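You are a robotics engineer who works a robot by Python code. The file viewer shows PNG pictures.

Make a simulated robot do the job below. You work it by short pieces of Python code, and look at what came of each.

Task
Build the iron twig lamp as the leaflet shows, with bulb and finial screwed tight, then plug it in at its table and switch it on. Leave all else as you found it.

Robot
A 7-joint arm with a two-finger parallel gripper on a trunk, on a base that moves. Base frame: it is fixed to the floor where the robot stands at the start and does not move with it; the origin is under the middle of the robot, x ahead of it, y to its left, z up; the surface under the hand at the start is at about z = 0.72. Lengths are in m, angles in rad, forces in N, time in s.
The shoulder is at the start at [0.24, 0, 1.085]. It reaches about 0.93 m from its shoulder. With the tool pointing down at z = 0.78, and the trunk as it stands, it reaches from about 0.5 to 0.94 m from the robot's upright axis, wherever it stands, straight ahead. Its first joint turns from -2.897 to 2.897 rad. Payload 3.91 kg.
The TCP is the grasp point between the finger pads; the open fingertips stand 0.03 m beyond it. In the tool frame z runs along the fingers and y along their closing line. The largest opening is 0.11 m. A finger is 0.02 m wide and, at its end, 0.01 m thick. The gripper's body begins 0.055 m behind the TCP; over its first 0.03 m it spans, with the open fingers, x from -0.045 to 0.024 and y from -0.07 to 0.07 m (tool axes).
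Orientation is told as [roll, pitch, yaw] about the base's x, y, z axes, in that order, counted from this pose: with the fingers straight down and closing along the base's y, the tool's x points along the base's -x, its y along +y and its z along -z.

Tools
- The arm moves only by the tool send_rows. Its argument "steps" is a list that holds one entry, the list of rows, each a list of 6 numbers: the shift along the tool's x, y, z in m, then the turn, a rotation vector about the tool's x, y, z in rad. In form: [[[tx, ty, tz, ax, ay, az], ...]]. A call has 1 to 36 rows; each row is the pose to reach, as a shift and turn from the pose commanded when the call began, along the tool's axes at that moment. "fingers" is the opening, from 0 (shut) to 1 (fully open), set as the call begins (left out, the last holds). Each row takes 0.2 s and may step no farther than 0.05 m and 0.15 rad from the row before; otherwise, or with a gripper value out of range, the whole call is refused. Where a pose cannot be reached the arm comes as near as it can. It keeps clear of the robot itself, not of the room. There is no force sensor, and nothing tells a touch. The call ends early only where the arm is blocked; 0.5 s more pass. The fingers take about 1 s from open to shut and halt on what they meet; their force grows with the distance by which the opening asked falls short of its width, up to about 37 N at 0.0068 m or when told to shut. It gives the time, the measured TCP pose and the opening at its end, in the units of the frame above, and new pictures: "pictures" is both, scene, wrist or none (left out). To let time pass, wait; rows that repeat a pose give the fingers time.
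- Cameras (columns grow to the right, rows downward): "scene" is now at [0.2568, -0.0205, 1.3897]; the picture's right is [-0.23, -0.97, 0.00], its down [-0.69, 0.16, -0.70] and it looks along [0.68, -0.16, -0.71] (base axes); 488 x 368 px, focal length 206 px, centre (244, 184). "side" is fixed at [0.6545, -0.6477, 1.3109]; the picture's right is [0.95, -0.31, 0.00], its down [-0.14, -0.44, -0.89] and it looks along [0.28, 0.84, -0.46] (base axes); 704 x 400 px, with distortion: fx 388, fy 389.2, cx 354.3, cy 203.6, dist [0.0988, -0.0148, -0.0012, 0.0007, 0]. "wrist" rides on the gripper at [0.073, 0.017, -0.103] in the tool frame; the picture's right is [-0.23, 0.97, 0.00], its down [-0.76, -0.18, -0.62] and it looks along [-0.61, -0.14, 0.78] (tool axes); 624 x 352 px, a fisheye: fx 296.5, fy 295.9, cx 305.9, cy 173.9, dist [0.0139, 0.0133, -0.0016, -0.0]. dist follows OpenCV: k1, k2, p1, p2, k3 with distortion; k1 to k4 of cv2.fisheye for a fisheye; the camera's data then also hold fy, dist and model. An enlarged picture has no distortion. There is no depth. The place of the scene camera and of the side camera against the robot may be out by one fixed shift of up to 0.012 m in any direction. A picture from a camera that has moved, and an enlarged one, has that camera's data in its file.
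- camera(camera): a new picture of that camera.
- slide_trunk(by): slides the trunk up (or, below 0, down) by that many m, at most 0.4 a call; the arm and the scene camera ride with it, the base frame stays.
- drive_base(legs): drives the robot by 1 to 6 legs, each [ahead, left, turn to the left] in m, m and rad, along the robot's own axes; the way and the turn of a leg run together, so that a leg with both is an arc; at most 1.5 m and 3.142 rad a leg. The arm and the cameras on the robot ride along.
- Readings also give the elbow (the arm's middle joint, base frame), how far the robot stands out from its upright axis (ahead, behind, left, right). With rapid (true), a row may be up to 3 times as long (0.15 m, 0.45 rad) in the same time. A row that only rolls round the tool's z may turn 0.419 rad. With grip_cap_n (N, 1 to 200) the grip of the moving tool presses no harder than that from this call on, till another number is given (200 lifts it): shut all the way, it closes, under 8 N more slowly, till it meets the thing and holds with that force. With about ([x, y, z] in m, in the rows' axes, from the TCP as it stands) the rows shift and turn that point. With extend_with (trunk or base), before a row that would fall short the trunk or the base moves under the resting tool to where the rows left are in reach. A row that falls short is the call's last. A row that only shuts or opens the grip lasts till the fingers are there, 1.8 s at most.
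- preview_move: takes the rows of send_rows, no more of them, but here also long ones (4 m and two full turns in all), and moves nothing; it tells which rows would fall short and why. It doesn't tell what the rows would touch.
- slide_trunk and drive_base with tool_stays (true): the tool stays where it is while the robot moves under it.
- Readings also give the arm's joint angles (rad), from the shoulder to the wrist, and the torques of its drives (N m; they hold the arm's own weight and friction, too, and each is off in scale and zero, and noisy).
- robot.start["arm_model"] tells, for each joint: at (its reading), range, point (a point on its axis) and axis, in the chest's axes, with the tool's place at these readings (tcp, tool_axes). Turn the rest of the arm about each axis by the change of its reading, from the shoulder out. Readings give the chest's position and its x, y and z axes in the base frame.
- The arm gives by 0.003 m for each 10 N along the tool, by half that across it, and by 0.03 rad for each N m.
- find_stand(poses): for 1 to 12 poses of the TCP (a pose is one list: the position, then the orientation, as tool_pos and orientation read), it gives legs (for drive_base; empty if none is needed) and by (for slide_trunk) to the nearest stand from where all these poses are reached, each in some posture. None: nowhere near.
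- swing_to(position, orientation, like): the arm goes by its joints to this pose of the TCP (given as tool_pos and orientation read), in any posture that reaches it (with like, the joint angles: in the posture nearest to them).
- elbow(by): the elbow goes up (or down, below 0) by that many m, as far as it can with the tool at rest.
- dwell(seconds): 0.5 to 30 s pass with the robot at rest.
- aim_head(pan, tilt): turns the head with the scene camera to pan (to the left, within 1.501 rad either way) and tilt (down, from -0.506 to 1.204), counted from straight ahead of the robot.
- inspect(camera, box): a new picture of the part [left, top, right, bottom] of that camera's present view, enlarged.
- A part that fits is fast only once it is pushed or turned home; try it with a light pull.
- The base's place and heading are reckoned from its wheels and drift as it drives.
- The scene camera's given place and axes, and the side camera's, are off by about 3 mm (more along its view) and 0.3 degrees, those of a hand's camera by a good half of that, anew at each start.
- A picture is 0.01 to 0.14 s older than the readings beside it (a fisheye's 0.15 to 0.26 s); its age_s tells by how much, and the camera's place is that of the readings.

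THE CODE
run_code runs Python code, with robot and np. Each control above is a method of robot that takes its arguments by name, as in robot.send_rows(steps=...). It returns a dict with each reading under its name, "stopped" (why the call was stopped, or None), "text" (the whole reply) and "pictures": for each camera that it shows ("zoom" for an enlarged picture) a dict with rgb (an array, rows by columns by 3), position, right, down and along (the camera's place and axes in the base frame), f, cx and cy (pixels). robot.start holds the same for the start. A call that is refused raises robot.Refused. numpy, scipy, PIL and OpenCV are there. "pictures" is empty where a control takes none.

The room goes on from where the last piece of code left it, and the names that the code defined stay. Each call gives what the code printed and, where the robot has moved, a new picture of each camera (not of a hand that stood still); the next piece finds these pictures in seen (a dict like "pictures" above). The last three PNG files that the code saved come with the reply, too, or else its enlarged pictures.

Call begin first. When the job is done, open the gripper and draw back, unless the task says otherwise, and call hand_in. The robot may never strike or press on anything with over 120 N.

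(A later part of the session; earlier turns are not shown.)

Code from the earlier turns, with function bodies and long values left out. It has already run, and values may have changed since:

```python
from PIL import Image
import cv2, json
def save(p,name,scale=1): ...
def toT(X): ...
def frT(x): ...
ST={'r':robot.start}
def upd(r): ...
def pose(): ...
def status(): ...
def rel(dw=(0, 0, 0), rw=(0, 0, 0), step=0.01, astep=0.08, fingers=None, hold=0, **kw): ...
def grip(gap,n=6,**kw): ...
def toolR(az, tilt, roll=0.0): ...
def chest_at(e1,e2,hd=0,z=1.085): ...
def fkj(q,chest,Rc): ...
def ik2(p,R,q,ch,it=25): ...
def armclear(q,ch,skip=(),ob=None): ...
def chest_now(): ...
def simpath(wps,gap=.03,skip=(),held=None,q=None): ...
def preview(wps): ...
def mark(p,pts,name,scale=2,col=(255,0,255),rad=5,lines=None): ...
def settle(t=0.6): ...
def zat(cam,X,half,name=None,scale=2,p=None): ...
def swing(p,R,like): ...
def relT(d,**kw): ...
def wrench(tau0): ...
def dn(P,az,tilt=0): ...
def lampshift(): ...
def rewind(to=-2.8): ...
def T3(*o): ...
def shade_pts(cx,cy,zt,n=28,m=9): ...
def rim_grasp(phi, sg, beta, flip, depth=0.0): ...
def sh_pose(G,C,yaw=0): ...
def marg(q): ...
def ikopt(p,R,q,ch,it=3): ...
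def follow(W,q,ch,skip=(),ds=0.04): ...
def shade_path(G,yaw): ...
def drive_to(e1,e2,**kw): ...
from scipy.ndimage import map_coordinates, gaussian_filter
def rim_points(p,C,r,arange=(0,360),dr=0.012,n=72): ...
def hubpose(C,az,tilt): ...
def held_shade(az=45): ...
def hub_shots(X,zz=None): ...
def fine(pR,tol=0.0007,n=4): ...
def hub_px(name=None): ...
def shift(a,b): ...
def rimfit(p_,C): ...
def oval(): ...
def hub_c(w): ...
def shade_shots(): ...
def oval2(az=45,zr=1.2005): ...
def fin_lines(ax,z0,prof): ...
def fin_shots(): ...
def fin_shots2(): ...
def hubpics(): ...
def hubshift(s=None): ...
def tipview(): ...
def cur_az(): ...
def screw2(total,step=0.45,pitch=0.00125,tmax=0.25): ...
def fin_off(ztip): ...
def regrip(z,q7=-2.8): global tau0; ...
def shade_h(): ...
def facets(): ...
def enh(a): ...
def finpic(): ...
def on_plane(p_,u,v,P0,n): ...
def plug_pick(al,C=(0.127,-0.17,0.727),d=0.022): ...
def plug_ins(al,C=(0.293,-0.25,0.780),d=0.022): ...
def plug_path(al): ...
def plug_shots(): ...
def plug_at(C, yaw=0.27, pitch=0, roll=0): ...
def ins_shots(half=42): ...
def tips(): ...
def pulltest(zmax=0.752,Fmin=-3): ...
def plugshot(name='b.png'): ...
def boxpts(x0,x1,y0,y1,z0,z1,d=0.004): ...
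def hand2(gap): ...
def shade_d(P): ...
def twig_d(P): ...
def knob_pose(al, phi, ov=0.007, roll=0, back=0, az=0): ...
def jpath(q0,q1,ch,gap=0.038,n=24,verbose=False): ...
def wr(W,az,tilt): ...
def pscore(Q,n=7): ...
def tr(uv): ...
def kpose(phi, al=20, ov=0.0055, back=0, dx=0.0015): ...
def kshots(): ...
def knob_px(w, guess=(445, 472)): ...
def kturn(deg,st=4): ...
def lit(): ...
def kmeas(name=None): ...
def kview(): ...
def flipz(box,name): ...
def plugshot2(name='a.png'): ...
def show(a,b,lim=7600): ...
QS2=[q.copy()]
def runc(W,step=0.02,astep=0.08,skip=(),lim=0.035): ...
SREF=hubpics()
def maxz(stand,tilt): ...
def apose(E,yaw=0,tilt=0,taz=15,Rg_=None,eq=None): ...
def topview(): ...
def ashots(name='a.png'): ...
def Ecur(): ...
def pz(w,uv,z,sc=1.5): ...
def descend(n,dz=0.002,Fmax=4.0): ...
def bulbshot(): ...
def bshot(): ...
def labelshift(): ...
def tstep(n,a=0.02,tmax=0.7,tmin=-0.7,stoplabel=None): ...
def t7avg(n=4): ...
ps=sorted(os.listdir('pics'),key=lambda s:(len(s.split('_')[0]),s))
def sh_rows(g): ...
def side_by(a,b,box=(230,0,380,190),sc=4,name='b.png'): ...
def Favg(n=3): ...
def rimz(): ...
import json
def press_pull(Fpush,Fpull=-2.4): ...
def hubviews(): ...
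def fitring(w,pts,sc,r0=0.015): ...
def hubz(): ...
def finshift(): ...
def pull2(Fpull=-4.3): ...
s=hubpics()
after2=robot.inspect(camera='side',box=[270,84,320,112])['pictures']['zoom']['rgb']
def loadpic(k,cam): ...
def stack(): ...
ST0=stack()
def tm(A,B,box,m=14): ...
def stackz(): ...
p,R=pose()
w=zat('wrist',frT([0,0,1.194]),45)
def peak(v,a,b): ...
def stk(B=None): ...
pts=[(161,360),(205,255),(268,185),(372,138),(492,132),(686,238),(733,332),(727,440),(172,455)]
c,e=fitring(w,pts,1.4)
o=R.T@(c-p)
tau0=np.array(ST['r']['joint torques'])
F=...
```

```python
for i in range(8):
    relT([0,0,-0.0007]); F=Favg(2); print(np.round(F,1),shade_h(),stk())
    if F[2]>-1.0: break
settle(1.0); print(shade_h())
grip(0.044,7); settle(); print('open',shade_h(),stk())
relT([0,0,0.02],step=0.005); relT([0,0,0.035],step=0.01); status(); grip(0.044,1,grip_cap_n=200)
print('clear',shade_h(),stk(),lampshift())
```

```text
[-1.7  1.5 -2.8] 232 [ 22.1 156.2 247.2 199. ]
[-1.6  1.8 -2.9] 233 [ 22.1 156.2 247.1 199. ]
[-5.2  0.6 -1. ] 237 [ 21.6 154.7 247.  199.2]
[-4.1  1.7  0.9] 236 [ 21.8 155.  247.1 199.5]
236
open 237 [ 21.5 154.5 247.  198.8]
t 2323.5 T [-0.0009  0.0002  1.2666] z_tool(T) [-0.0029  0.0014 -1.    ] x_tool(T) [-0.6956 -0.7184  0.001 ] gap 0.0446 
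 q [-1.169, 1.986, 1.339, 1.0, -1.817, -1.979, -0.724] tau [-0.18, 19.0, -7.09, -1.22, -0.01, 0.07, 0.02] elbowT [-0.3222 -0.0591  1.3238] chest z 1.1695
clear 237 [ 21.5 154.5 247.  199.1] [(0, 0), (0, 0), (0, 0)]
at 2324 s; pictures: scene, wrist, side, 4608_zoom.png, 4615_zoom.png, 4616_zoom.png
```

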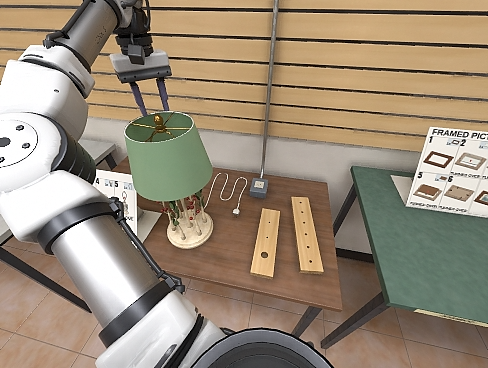

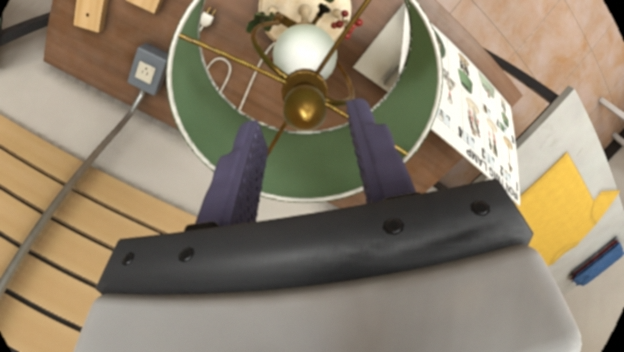

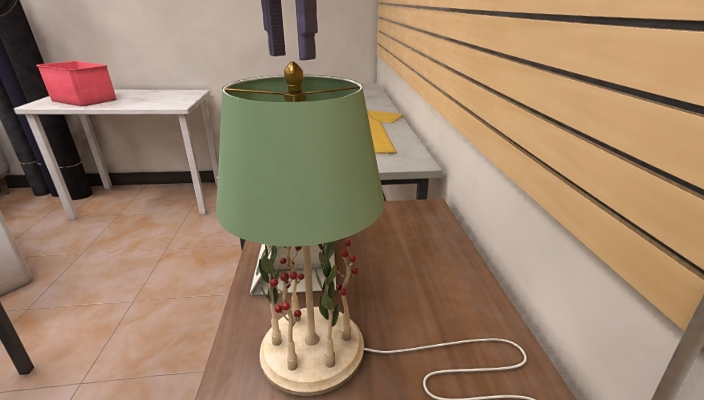

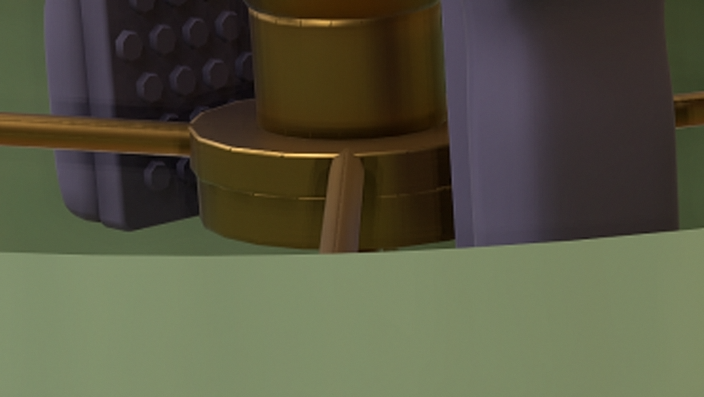

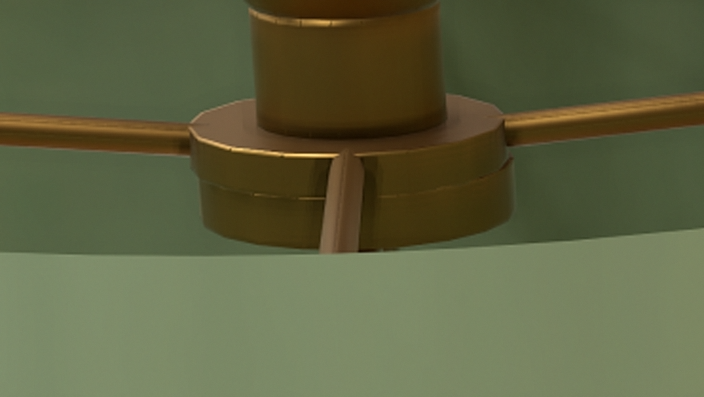

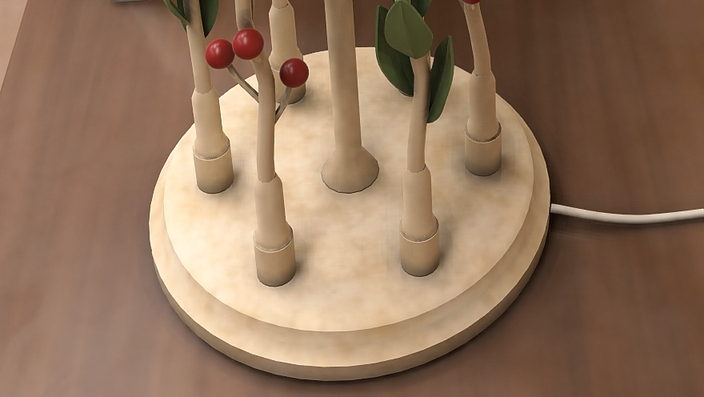

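```python
HARP_OK=stk()
zl=[]
for p_ in ps:
    if p_.endswith('_zoom.json'):
        k=int(p_.split('_')[0])
        if 3380<k<3520:
            d=json.load(open('pics/'+p_)); P=toT(np.array(d['position']))
            if np.hypot(P[0],P[1])<0.12: zl.append((k,round(float(np.degrees(np.arctan2(P[1],P[0]))),1),round(d['f'])))
print(zl)
```

```text
[(3396, 16.3, 2328), (3399, 16.3, 2328), (3417, 17.5, 2328), (3435, 27.2, 2328), (3438, 27.2, 2328), (3445, 38.2, 2328), (3453, 50.5, 2328), (3461, 61.6, 2328), (3469, 73.5, 2328), (3477, 85.3, 2328), (3485, 96.4, 2328), (3501, 163.8, 1566)]
at 2324 s; pictures: 4618_zoom.png
```

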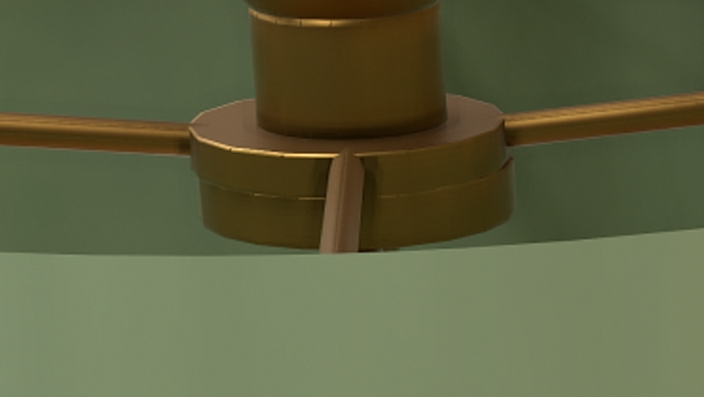

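```python
ks=[3399,3435,3445,3453,3461,3469,3477,3485]
ims=[]
for k in ks:
    g=np.array(Image.open('pics/%d_zoom.png'%k).convert('RGB'))[20:300]; g=enh(g).copy(); cv2.putText(g,str(k),(5,25),0,0.8,(255,0,0),2); ims.append(g)
Image.fromarray(np.vstack([np.hstack(ims[i:i+2]) for i in range(0,8,2)])).save('a.png')
```

```text
at 2324 s; pictures: a.png
```

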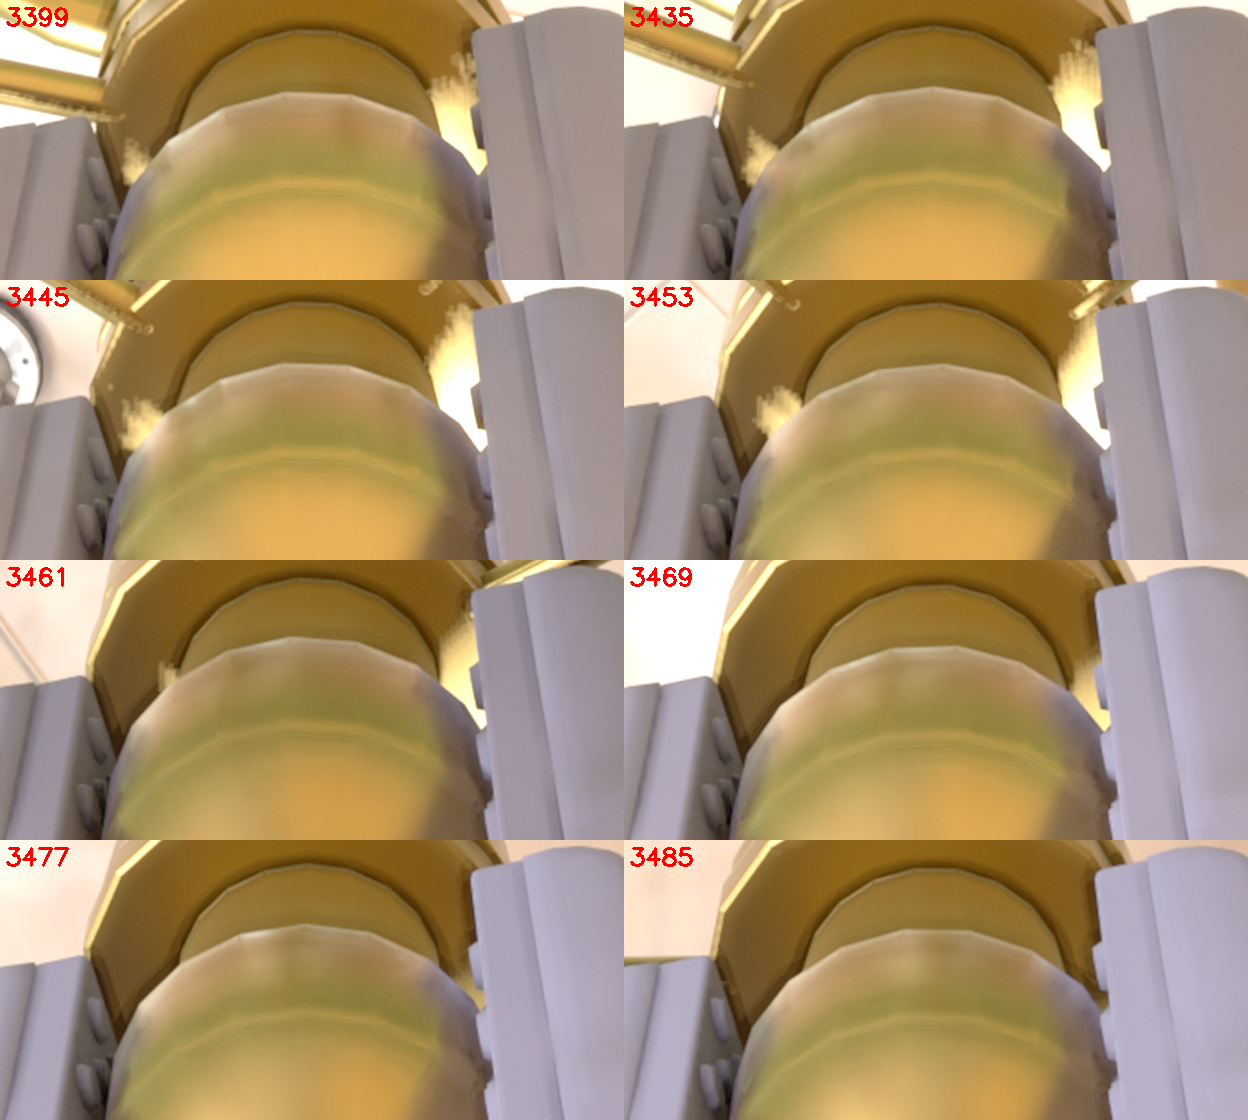

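```python
show(176,190)
```

```text
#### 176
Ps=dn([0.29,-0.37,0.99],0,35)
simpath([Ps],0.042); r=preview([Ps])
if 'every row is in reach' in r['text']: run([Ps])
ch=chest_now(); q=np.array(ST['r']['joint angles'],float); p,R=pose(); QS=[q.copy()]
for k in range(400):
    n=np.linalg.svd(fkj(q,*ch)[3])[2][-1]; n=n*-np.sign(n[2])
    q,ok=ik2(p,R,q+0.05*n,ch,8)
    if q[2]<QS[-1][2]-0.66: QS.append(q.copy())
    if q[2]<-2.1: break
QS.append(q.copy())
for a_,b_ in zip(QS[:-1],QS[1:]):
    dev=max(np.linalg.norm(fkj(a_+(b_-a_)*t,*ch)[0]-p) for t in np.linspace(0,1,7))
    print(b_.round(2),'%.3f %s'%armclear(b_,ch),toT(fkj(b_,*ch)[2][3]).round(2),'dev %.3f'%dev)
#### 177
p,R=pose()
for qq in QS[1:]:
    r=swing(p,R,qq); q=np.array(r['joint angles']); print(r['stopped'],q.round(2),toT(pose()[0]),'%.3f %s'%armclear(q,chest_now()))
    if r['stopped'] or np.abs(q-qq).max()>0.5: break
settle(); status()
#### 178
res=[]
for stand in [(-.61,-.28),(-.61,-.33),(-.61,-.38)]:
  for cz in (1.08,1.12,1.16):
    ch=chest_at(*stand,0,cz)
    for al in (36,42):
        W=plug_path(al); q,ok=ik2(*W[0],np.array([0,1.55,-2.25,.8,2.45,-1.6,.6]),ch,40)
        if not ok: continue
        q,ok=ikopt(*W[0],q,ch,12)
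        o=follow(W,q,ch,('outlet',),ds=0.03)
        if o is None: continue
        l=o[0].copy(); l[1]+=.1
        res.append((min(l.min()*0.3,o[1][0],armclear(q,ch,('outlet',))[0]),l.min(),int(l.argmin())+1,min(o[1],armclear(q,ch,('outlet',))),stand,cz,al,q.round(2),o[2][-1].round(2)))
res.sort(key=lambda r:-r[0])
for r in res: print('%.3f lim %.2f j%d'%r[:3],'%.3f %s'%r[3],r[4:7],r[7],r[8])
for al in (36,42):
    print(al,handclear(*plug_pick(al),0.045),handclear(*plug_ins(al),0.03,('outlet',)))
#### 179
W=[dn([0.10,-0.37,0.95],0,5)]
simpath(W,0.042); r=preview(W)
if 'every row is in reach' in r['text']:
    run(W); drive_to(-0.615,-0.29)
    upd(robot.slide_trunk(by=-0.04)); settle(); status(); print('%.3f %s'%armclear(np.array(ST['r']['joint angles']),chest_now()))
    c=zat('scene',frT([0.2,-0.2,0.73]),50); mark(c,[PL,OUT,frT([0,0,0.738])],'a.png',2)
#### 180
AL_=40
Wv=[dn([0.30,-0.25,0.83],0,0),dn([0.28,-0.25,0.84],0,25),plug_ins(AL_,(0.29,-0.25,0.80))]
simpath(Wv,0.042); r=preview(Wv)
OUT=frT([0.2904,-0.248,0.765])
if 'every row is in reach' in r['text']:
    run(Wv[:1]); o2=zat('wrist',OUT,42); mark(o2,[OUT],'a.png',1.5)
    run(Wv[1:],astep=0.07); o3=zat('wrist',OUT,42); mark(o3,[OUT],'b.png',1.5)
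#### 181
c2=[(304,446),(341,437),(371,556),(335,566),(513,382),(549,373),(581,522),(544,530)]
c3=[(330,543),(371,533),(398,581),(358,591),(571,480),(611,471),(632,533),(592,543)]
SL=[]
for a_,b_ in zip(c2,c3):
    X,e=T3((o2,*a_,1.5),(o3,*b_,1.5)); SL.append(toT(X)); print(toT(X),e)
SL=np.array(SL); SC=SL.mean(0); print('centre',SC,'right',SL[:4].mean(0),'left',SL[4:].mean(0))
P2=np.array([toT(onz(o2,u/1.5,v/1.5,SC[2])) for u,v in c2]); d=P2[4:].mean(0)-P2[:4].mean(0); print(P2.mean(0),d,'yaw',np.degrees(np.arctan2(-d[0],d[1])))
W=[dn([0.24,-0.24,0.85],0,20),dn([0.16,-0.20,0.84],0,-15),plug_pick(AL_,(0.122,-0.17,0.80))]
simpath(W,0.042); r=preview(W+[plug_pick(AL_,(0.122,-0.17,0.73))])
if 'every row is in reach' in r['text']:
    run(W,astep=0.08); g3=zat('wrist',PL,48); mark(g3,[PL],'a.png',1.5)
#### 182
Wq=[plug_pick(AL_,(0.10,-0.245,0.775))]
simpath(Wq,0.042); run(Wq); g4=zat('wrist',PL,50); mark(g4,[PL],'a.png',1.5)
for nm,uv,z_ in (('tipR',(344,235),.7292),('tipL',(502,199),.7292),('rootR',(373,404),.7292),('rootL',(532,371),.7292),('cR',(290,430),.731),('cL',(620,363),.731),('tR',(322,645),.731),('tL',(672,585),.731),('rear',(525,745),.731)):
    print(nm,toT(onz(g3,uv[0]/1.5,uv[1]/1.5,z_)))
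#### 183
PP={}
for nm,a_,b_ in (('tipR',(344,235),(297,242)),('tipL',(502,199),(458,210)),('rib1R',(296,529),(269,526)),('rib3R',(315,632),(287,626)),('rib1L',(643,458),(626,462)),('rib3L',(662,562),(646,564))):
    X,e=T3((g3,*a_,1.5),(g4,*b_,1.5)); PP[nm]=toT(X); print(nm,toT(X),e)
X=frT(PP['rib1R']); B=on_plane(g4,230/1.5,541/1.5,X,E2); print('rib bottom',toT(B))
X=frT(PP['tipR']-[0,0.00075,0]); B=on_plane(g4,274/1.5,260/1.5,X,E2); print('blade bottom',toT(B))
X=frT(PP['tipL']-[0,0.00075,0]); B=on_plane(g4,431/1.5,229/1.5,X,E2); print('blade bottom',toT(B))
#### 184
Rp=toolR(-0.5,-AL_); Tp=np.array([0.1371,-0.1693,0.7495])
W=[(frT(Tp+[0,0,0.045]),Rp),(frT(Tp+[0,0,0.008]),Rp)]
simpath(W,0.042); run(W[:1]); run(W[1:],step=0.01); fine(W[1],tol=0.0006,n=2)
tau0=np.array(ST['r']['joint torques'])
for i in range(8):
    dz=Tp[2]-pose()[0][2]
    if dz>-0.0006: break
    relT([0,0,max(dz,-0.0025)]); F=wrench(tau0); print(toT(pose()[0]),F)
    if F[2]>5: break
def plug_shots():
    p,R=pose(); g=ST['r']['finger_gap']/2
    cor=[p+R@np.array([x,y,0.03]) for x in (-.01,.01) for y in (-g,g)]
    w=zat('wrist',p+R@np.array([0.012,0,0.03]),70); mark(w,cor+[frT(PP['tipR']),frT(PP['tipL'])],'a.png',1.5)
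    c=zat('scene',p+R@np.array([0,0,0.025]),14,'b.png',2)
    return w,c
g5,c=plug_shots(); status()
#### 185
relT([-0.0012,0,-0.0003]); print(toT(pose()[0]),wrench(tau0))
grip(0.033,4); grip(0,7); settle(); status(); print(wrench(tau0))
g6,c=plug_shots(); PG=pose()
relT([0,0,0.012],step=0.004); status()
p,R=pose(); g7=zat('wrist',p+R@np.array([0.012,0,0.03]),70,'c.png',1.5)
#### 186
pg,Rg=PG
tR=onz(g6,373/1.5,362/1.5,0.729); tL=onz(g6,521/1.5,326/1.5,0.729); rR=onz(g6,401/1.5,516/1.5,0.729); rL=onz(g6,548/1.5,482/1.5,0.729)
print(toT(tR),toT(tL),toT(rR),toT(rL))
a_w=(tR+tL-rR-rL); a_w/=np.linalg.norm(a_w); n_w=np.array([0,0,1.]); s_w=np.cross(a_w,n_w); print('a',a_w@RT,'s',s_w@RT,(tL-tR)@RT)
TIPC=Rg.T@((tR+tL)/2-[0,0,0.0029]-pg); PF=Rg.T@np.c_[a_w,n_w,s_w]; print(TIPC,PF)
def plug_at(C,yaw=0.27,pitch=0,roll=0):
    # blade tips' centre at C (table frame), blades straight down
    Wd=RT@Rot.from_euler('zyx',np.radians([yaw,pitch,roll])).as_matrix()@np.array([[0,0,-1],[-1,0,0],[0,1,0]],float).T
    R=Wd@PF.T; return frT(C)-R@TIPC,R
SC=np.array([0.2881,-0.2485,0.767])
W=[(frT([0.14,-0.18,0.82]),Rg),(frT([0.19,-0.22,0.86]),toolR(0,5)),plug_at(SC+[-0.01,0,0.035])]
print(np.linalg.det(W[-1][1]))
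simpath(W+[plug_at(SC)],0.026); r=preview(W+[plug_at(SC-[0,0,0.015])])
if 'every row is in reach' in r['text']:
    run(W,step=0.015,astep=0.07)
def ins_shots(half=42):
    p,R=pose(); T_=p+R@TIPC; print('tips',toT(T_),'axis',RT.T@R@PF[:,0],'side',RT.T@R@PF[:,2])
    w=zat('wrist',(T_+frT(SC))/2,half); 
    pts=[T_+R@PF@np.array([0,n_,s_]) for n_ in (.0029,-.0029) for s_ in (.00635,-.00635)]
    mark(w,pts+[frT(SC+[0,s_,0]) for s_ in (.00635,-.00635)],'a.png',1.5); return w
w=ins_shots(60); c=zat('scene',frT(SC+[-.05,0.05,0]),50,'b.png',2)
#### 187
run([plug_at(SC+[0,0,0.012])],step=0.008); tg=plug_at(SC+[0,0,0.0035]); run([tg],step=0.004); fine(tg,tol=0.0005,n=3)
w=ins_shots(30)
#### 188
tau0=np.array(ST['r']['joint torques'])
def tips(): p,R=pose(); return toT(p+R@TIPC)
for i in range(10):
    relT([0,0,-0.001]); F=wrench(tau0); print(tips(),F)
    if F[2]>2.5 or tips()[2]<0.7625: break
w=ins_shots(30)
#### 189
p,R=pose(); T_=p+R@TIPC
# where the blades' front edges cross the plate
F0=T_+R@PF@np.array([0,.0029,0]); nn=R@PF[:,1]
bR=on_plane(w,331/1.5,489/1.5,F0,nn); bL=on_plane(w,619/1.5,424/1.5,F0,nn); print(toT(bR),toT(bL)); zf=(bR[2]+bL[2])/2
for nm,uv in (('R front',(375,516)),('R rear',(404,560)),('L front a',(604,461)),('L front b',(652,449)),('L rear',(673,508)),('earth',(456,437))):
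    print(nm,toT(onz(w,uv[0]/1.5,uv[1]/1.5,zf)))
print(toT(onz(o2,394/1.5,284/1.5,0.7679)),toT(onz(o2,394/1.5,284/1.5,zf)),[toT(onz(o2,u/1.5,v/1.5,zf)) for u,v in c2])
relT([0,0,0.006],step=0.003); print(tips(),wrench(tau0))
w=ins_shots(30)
at 2324 s; pictures: none, as the robot has not moved
```

```python
show(190,208)
```

```text
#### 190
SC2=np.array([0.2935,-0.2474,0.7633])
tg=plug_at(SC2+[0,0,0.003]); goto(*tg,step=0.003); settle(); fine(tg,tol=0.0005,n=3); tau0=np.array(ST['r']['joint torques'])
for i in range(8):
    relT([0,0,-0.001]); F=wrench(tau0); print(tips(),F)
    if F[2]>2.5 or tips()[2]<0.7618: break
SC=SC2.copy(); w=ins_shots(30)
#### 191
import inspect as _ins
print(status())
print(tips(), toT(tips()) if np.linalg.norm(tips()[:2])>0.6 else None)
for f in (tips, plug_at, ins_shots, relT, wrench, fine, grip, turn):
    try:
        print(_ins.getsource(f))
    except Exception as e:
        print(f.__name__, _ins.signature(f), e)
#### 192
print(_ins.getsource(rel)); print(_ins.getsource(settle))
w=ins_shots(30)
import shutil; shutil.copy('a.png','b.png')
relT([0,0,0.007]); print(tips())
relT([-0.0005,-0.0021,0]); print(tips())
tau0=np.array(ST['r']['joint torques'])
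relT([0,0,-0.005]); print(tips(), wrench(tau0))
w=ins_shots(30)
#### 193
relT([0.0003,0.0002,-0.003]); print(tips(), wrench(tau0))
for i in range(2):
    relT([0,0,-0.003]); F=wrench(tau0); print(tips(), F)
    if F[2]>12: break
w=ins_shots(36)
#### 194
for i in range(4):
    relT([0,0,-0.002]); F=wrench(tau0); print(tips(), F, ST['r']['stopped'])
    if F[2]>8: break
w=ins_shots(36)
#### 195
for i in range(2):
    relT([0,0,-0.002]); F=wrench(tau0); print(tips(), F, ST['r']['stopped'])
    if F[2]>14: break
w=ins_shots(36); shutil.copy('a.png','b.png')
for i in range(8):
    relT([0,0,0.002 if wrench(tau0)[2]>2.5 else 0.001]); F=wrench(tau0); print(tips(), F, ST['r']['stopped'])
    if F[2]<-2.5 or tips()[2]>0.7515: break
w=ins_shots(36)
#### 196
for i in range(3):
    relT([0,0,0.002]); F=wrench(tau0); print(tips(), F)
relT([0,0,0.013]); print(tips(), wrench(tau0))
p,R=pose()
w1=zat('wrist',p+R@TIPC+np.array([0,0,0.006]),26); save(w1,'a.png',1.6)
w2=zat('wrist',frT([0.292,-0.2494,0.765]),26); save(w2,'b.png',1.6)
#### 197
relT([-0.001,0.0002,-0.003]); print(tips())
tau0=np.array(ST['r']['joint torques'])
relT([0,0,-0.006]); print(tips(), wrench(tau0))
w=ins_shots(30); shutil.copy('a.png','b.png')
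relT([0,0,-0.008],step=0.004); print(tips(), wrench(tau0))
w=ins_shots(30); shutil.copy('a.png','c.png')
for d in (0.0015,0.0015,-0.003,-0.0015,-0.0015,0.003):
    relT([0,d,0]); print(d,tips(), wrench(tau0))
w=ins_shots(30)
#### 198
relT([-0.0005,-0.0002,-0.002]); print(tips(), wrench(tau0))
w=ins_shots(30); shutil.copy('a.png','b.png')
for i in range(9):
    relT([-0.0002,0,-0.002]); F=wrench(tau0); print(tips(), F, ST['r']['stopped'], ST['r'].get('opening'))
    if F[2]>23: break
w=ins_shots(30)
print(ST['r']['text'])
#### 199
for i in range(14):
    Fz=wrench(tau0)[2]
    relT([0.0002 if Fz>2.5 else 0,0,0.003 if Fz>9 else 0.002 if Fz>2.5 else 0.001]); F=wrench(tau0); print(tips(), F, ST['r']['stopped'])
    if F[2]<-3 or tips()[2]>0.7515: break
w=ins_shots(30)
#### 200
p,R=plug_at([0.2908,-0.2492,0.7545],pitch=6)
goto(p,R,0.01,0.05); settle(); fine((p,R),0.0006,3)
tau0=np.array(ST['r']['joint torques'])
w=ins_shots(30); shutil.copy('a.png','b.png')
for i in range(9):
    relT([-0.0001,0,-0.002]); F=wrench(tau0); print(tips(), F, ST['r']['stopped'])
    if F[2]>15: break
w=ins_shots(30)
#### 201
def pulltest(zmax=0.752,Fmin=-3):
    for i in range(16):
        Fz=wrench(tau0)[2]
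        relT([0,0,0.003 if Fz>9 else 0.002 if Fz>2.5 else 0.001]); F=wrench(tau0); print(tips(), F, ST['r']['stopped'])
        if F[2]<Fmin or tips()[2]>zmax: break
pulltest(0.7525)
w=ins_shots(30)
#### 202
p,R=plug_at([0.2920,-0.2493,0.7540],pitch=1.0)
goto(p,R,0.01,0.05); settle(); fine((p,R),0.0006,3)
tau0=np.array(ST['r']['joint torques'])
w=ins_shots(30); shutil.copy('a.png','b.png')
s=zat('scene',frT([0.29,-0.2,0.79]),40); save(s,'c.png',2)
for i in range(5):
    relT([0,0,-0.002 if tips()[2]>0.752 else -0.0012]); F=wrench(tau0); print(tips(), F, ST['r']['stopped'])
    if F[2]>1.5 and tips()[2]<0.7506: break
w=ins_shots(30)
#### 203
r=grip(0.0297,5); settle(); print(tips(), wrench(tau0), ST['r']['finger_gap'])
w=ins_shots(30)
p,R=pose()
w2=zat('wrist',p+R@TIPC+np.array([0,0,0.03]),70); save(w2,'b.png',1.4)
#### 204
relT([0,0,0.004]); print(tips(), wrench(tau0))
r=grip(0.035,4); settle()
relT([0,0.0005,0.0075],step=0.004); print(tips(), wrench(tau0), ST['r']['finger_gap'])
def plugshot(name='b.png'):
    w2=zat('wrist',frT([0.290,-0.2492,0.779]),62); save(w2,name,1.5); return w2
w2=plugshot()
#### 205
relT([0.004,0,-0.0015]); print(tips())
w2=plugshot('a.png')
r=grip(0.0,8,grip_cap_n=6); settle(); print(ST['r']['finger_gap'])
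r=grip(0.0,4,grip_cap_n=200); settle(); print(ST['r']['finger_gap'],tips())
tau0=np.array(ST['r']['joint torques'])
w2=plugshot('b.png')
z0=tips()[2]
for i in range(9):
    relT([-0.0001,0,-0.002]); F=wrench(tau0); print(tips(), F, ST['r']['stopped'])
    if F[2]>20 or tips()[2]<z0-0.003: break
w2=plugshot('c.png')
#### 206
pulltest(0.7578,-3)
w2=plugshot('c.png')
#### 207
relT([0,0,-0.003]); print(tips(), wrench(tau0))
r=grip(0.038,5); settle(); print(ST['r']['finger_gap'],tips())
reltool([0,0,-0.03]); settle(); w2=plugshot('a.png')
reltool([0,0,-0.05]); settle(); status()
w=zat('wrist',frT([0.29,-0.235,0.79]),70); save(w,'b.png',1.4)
at 2324 s; pictures: none, as the robot has not moved
```

```python
show(238,252)
```

```text
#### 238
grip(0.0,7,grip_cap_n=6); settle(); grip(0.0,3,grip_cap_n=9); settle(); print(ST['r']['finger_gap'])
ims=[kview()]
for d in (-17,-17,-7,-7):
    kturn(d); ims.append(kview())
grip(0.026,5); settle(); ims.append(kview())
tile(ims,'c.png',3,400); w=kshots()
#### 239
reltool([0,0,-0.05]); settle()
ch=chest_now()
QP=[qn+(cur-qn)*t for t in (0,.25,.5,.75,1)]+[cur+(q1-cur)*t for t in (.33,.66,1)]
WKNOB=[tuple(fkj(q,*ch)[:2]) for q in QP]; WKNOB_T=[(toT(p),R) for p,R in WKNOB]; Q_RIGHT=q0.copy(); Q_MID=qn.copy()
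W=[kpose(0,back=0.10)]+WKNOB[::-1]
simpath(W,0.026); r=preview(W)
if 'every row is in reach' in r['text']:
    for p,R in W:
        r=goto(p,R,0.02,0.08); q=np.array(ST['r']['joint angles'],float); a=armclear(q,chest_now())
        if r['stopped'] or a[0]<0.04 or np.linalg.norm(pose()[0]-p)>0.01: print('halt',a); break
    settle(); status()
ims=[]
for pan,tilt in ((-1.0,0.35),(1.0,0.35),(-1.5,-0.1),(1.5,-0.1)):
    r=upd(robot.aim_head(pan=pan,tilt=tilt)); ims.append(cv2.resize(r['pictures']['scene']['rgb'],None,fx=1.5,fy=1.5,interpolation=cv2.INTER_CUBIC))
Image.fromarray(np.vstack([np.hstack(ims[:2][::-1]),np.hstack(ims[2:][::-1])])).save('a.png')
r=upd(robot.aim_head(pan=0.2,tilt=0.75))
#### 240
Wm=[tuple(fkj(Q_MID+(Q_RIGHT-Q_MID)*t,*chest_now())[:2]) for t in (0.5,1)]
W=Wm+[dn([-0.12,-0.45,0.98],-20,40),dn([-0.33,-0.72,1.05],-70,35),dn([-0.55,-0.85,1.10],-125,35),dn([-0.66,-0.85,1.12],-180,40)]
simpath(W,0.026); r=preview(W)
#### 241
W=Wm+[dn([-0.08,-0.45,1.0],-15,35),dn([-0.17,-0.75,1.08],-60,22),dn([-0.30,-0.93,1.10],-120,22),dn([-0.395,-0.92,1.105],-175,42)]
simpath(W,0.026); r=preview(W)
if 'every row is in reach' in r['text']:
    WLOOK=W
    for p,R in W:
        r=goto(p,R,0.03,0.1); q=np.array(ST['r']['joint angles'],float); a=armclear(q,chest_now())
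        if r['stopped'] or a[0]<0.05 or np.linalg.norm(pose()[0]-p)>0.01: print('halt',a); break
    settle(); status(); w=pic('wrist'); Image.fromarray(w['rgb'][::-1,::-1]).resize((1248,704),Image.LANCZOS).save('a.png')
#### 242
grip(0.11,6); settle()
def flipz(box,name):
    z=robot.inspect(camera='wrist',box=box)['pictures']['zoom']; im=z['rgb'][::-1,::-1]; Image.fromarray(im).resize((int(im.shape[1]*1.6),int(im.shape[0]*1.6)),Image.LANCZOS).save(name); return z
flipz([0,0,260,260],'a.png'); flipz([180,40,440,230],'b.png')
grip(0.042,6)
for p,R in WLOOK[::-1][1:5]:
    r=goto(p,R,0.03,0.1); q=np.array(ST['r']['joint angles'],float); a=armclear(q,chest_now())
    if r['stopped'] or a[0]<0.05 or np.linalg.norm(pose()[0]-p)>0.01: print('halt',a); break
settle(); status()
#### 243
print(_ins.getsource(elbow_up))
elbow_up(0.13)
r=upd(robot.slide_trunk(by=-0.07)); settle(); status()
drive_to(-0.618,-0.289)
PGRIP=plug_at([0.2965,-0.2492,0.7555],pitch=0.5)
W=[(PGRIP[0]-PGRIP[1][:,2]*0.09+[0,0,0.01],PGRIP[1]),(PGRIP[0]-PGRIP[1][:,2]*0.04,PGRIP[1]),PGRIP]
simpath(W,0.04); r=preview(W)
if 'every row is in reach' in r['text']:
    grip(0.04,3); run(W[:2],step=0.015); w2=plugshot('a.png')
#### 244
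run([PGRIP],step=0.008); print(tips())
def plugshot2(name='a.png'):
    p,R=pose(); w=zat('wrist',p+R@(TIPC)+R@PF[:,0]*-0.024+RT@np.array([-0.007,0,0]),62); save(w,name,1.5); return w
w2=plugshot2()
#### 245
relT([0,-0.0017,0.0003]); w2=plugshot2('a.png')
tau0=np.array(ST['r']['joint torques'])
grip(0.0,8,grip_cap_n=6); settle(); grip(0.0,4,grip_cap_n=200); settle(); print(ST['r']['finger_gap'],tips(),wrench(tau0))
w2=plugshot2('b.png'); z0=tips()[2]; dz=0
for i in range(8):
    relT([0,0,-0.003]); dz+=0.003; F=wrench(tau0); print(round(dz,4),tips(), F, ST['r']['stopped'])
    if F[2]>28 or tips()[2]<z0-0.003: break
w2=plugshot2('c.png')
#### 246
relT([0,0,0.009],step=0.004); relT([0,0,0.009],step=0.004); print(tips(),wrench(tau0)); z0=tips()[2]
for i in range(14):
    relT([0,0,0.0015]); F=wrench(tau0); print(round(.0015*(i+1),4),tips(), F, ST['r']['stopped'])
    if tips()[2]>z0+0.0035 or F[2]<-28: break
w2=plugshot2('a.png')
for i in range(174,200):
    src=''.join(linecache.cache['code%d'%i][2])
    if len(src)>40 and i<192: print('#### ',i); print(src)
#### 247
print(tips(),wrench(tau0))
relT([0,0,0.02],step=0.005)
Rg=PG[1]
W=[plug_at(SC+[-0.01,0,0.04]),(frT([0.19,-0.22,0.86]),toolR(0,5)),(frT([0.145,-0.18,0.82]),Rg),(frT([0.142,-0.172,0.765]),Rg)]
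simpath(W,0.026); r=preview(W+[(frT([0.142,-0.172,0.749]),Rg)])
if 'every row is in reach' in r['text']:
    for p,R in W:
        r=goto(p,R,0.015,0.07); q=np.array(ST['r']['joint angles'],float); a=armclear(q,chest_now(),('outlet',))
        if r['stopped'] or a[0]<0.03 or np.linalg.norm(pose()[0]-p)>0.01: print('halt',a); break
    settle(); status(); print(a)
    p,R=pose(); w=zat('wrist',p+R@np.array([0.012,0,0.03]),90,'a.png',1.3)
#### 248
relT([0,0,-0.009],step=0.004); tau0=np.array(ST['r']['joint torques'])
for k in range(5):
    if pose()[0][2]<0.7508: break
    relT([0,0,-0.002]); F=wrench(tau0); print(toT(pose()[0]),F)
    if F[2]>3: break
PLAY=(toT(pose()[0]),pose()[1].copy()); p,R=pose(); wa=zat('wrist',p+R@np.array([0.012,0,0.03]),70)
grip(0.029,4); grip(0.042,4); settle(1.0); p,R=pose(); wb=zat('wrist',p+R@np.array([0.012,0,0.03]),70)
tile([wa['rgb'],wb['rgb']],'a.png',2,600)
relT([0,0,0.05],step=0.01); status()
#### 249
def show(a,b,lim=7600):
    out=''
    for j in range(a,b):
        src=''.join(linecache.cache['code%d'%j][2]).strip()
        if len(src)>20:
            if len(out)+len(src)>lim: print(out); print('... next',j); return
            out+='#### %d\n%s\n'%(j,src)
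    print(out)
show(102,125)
at 2324 s; pictures: none, as the robot has not moved
```

```python
W=[dn([0,0,1.278],46),dn([0,0,1.278],0),dn([0.0,-0.22,1.276],0),dn([0.0,-0.30,1.20],0),dn([0.10,-0.34,1.08],0,3),dn([0.24,-0.37,1.03],0,20),dn([0.30,-0.365,0.99],0,35)]
simpath(W,0.044); r=preview(W)
if 'every row is in reach' in r['text']:
    ok=runc(W,step=0.02,astep=0.08)
print(np.round(QS2,2)); print(shade_h(),stk())
```

```text
wp [0.    0.    1.278] True arm 0.111 fin hand 0.023 fin lim 0.01 j6 [-1.15  2.    1.34  0.97 -1.82 -1.99 -0.71] elb [-0.32 -0.06  1.33]
wp [0.    0.    1.278] True arm 0.111 fin hand 0.023 fin lim -0.01 j6 [-1.15  1.98  1.29  0.97 -1.78 -2.02  0.09] elb [-0.32 -0.06  1.32]
wp [ 0.    -0.22   1.276] True arm 0.112 fin hand 0.015 fin lim -0.01 j6 [-1.07  2.01  1.2   1.45 -1.99 -1.96 -0.54] elb [-0.3  -0.08  1.33]
wp [-0.  -0.3  1.2] True arm 0.147 shade hand 0.114 shade lim 0.08 j6 [-1.    1.94  1.28  1.66 -1.97 -1.81 -0.76] elb [-0.27 -0.08  1.31]
wp [ 0.1  -0.34  1.08] True arm 0.081 shade hand 0.127 sidecam lim 0.22 j6 [-0.76  1.79  1.51  1.47 -1.74 -1.61 -0.72] elb [-0.2  -0.13  1.25]
wp [ 0.24 -0.37  1.03] True arm 0.076 shade hand 0.158 sidecam lim 0.39 j2 [-0.5   1.68  1.6   1.09 -1.49 -1.31 -0.6 ] elb [-0.15 -0.2   1.21]
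wp [ 0.3   -0.365  0.99 ] True arm 0.082 shade hand 0.121 conduit lim 0.50 j2 [-0.47  1.6   1.66  1.02 -1.29 -1.   -0.65] elb [-0.14 -0.21  1.18]
every row is in reach
t 2337.9 T [ 0.3005 -0.3653  0.9902] z_tool(T) [ 0.5778  0.0003 -0.8162] x_tool(T) [-0.8162 -0.0005 -0.5778] gap 0.0446 
 q [-0.475, 1.609, 1.665, 1.023, -1.293, -0.995, -0.654] tau [-0.32, 22.25, -8.16, -0.81, 0.29, 0.53, -0.06] elbowT [-0.1451 -0.2135  1.1796] chest z 1.1668
(np.float64(0.0837773242706988), 'shade')
[[ 0.54  1.62 -1.67  1.02  1.35 -0.98  0.59]
 [ 0.46  1.28 -1.02  1.02  0.78 -1.29  0.4 ]
 [ 0.22  1.09 -0.39  1.02  0.3  -1.44  0.14]
 [-0.08  1.07  0.25  1.02 -0.17 -1.46 -0.13]
 [-0.35  1.23  0.88  1.02 -0.64 -1.34 -0.4 ]
 [-0.47  1.53  1.51  1.02 -1.17 -1.08 -0.62]
 [-0.45  1.73  1.86  1.02 -1.49 -0.89 -0.67]]
175 [ 21.5 154.5 247.  198.9]
at 2338 s; pictures: scene, wrist, side, 4629_zoom.png
```

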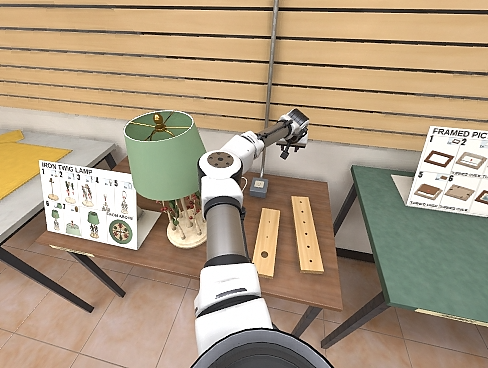

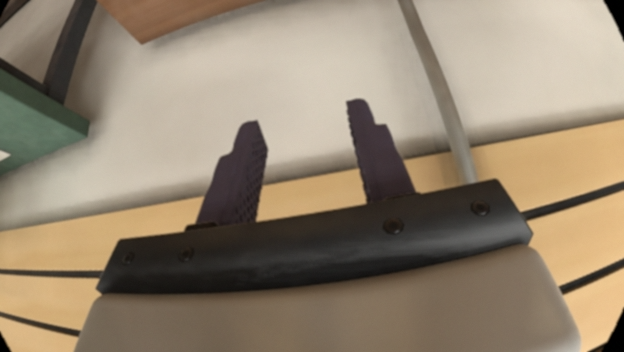

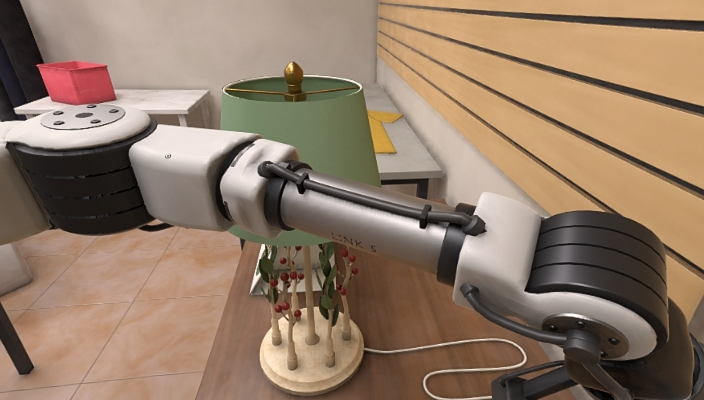

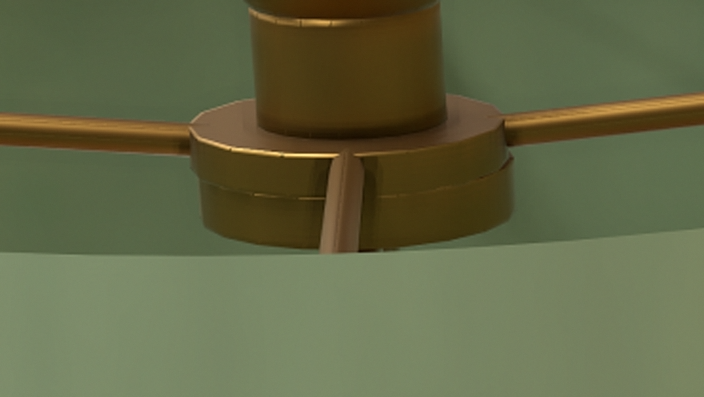

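```python
ch=chest_now(); q=np.array(ST['r']['joint angles'],float); p,R=pose(); QS3=[q.copy()]
for k in range(400):
    n=np.linalg.svd(fkj(q,*ch)[3])[2][-1]; n=n*-np.sign(n[2])
    q,ok=ik2(p,R,q+0.05*n,ch,8)
    if q[2]<QS3[-1][2]-0.62: QS3.append(q.copy())
    if q[2]<-2.1: break
QS3.append(q.copy()); worst=1
for a_,b_ in zip(QS3[:-1],QS3[1:]):
    dev=max(np.linalg.norm(fkj(a_+(b_-a_)*t,*ch)[0]-p) for t in np.linspace(0,1,7))
    cl=min(armclear(a_+(b_-a_)*t,ch) for t in np.linspace(0,1,5)); worst=min(worst,cl[0])
    print(b_.round(2),'%.3f %s'%cl,toT(fkj(b_,*ch)[2][3]).round(2),'dev %.3f'%dev)
if worst>0.06:
    for qq in QS3[1:]:
        r=swing(p,R,qq); q=np.array(r['joint angles']); print(r['stopped'],q.round(2),toT(pose()[0]),'%.3f %s'%armclear(q,chest_now()))
        if r['stopped'] or np.abs(q-qq).max()>0.5: break
    settle(); status()
```

```text
[-0.4   1.28  1.04  1.01 -0.76 -1.28 -0.46] 0.082 shade [-0.15 -0.24  1.08] dev 0.023
[-0.16  1.09  0.42  1.01 -0.28 -1.42 -0.2 ] 0.085 shade [-0.15 -0.31  1.03] dev 0.022
[ 0.15  1.06 -0.23  1.01  0.18 -1.44  0.08] 0.139 shade [-0.15 -0.39  1.02] dev 0.020
[ 0.41  1.21 -0.87  1.01  0.65 -1.32  0.34] 0.140 sidecam [-0.15 -0.46  1.06] dev 0.022
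[ 0.54  1.52 -1.5   1.01  1.18 -1.06  0.56] 0.095 sidecam [-0.15 -0.5   1.15] dev 0.024
[ 0.47  1.83 -2.1   1.01  1.74 -0.74  0.6 ] 0.062 sidecam [-0.15 -0.48  1.24] dev 0.022
None [-0.4   1.29  1.05  1.02 -0.77 -1.28 -0.46] [ 0.3006 -0.3654  0.9959] 0.084 shade
None [-0.15  1.08  0.39  1.03 -0.26 -1.43 -0.19] [ 0.2985 -0.3665  0.9928] 0.142 shade
None [ 0.13  1.06 -0.2   1.01  0.15 -1.44  0.06] [ 0.3009 -0.3665  0.9932] 0.164 conduit
None [ 0.39  1.18 -0.8   1.02  0.59 -1.34  0.31] [ 0.3001 -0.3648  0.9921] 0.142 sidecam
None [ 0.54  1.47 -1.43  1.02  1.11 -1.1   0.54] [ 0.3    -0.3652  0.9926] 0.098 sidecam
None [ 0.49  1.77 -1.99  1.01  1.63 -0.8   0.61] [ 0.3012 -0.3653  0.9928] 0.063 sidecam
t 2349.1 T [ 0.3013 -0.3651  0.9929] z_tool(T) [ 0.5753 -0.0033 -0.8179] x_tool(T) [-0.8179  0.0004 -0.5753] gap 0.0446 
 q [0.494, 1.773, -1.984, 1.009, 1.627, -0.806, 0.607] tau [-0.31, 21.75, 6.69, -3.81, -0.36, 0.58, 0.03] elbowT [-0.1523 -0.4848  1.2275] chest z 1.1705
at 2349 s; pictures: scene, wrist, side
```

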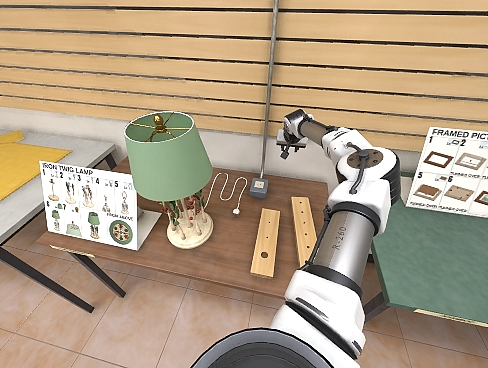

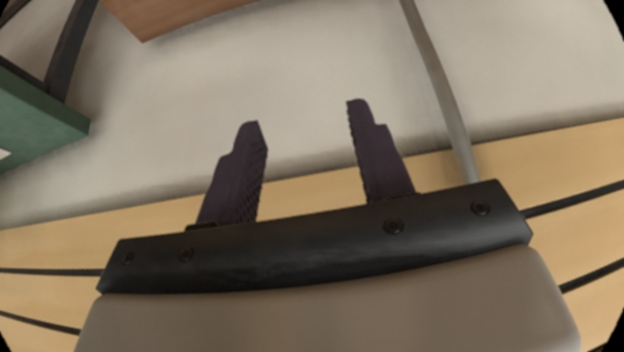

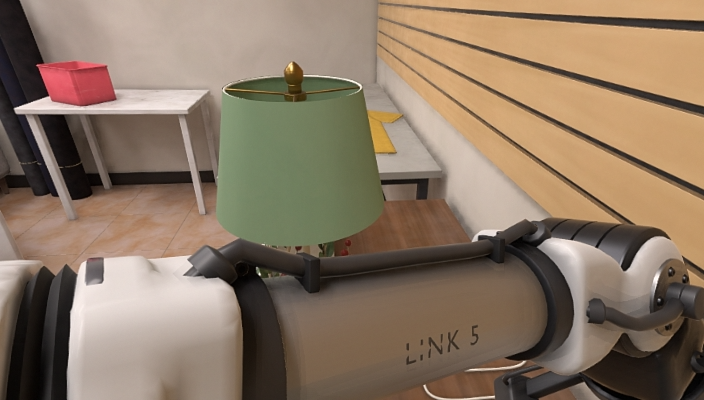

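```python
W=[dn([0.10,-0.37,1.0],0,5)]
simpath(W,0.044); r=preview(W)
if 'every row is in reach' in r['text']:
    ok=runc(W,step=0.02,astep=0.08)
    if ok:
        upd(robot.slide_trunk(by=-0.07)); settle(); status()
        q=np.array(ST['r']['joint angles'],float)
        for t in (0.5,1.0):
            print('%.3f %s'%armclear(q,chest_at(-0.722+0.104*t,-0.351+0.062*t,0,chest_now()[0][2])))
```

```text
wp [ 0.1  -0.37  1.  ] True arm 0.039 sidecam hand 0.136 conduit lim 0.20 j2 [ 0.77  1.96 -1.91  1.55  1.93 -1.2   0.67] elb [-0.21 -0.56  1.3 ]
every row is in reach
t 2352.9 T [ 0.1005 -0.3718  0.9994] z_tool(T) [ 0.0899  0.0044 -0.9959] x_tool(T) [-0.9959 -0.0045 -0.0899] gap 0.0446 
 q [0.799, 1.897, -1.824, 1.552, 1.855, -1.264, 0.688] tau [-0.42, 17.71, 8.03, -2.78, -0.07, 0.12, -0.01] elbowT [-0.2146 -0.5683  1.2757] chest z 1.1683
(np.float64(0.04408675961857965), 'sidecam')
t 2354.9 T [ 0.1008 -0.3728  0.9288] z_tool(T) [ 0.0899  0.0044 -0.9959] x_tool(T) [-0.9959 -0.0045 -0.0899] gap 0.0446 
 q [0.801, 1.888, -1.822, 1.552, 1.845, -1.265, 0.691] tau [-0.04, 17.44, 8.28, -2.91, -0.06, 0.13, 0.0] elbowT [-0.2111 -0.5686  1.2061] chest z 1.1015
0.077 sidecam
0.063 sidecam
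at 2355 s; pictures: scene, wrist, side
```

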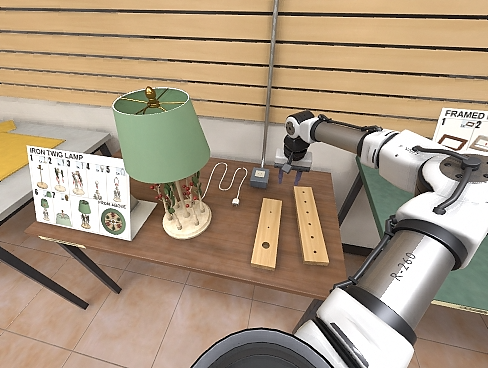

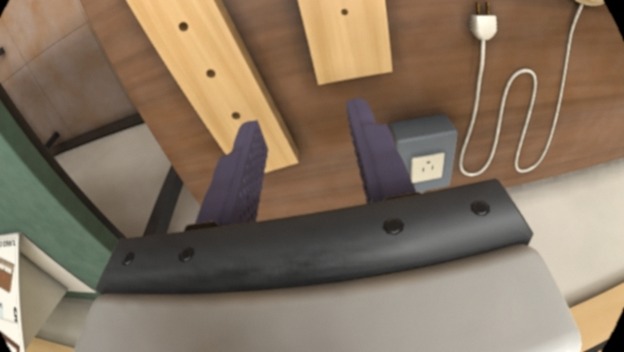

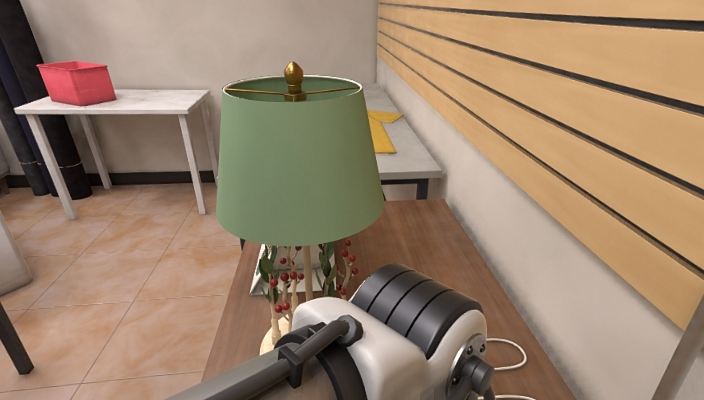

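```python
drive_to(-0.618,-0.289)
Rp=toolR(-0.5,-40)
W=[dn([0.17,-0.22,0.85],0,-10),(frT([0.139,-0.172,0.80]),Rp)]
simpath(W,0.044); r=preview(W+[(frT([0.139,-0.172,0.75]),Rp)])
if 'every row is in reach' in r['text']:
    ok=runc(W,step=0.015,astep=0.07)
    PL=frT([0.118,-0.172,0.73])
    g3=zat('wrist',PL,48); mark(g3,[PL],'a.png',1.5)
```

```text
None robot at [-0.6134 -0.2848  0.    ] 0.011565006385355986
t 2357.1 T [ 0.2034 -0.3068  0.9296] z_tool(T) [ 0.0888  0.0048 -0.996 ] x_tool(T) [-0.996  -0.0095 -0.0889] gap 0.0446 
 q [0.801, 1.888, -1.82, 1.552, 1.847, -1.265, 0.691] tau [0.01, 17.5, 8.0, -3.05, -0.06, 0.14, 0.0] elbowT [-0.1118 -0.5061  1.2079] chest z 1.1009
wp [ 0.17 -0.22  0.85] True arm 0.061 sidecam hand 0.094 shade lim 0.29 j2 [ 0.58  1.75 -1.91  1.44  1.93 -1.38  0.78] elb [-0.06 -0.45  1.15]
wp [ 0.139 -0.172  0.8  ] True arm 0.092 outlet hand 0.054 table lim 0.21 j6 [ 0.29  1.52 -1.96  0.95  2.18 -1.8   0.63] elb [-0.02 -0.35  1.07]
every row is in reach
goto off by 0.0044622610999566804 0.006011662327513154 time: 2359.9
tool_pos: [0.8573, -0.3619, 0.8544]
orientation: [-0.004, 0.17, -0.239]
finger_gap: 0.0446
joint angles: [0.579, 1.751, -1.897, 1.445, 1.923, -1.396, 0.784]
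joint torques: [-0.29, 18.93, 7.72, -2.05, 0.16, -0.18, 0.01]
elbow: [0.5794, -0.5286, 1.1521]
joints allow a turn about the tool's z of: [2.443, -3.84]
trunk travel left (down, up): [-0.616, 0.067]
robot x, y, heading: [0.0814, -
t 2362.5 T [ 0.1403 -0.1727  0.7965] z_tool(T) [-0.6465  0.0088 -0.7629] x_tool(T) [-0.7629  0.0057  0.6465] gap 0.0446 
 q [0.29, 1.548, -1.976, 0.955, 2.211, -1.799, 0.628] tau [-0.09, 21.4, 6.15, -1.86, 0.39, -0.5, 0.0] elbowT [-0.0253 -0.3499  1.0686] chest z 1.0883
(np.float64(0.0885228489359256), 'outlet')
at 2363 s; pictures: scene, wrist, side, a.png
```

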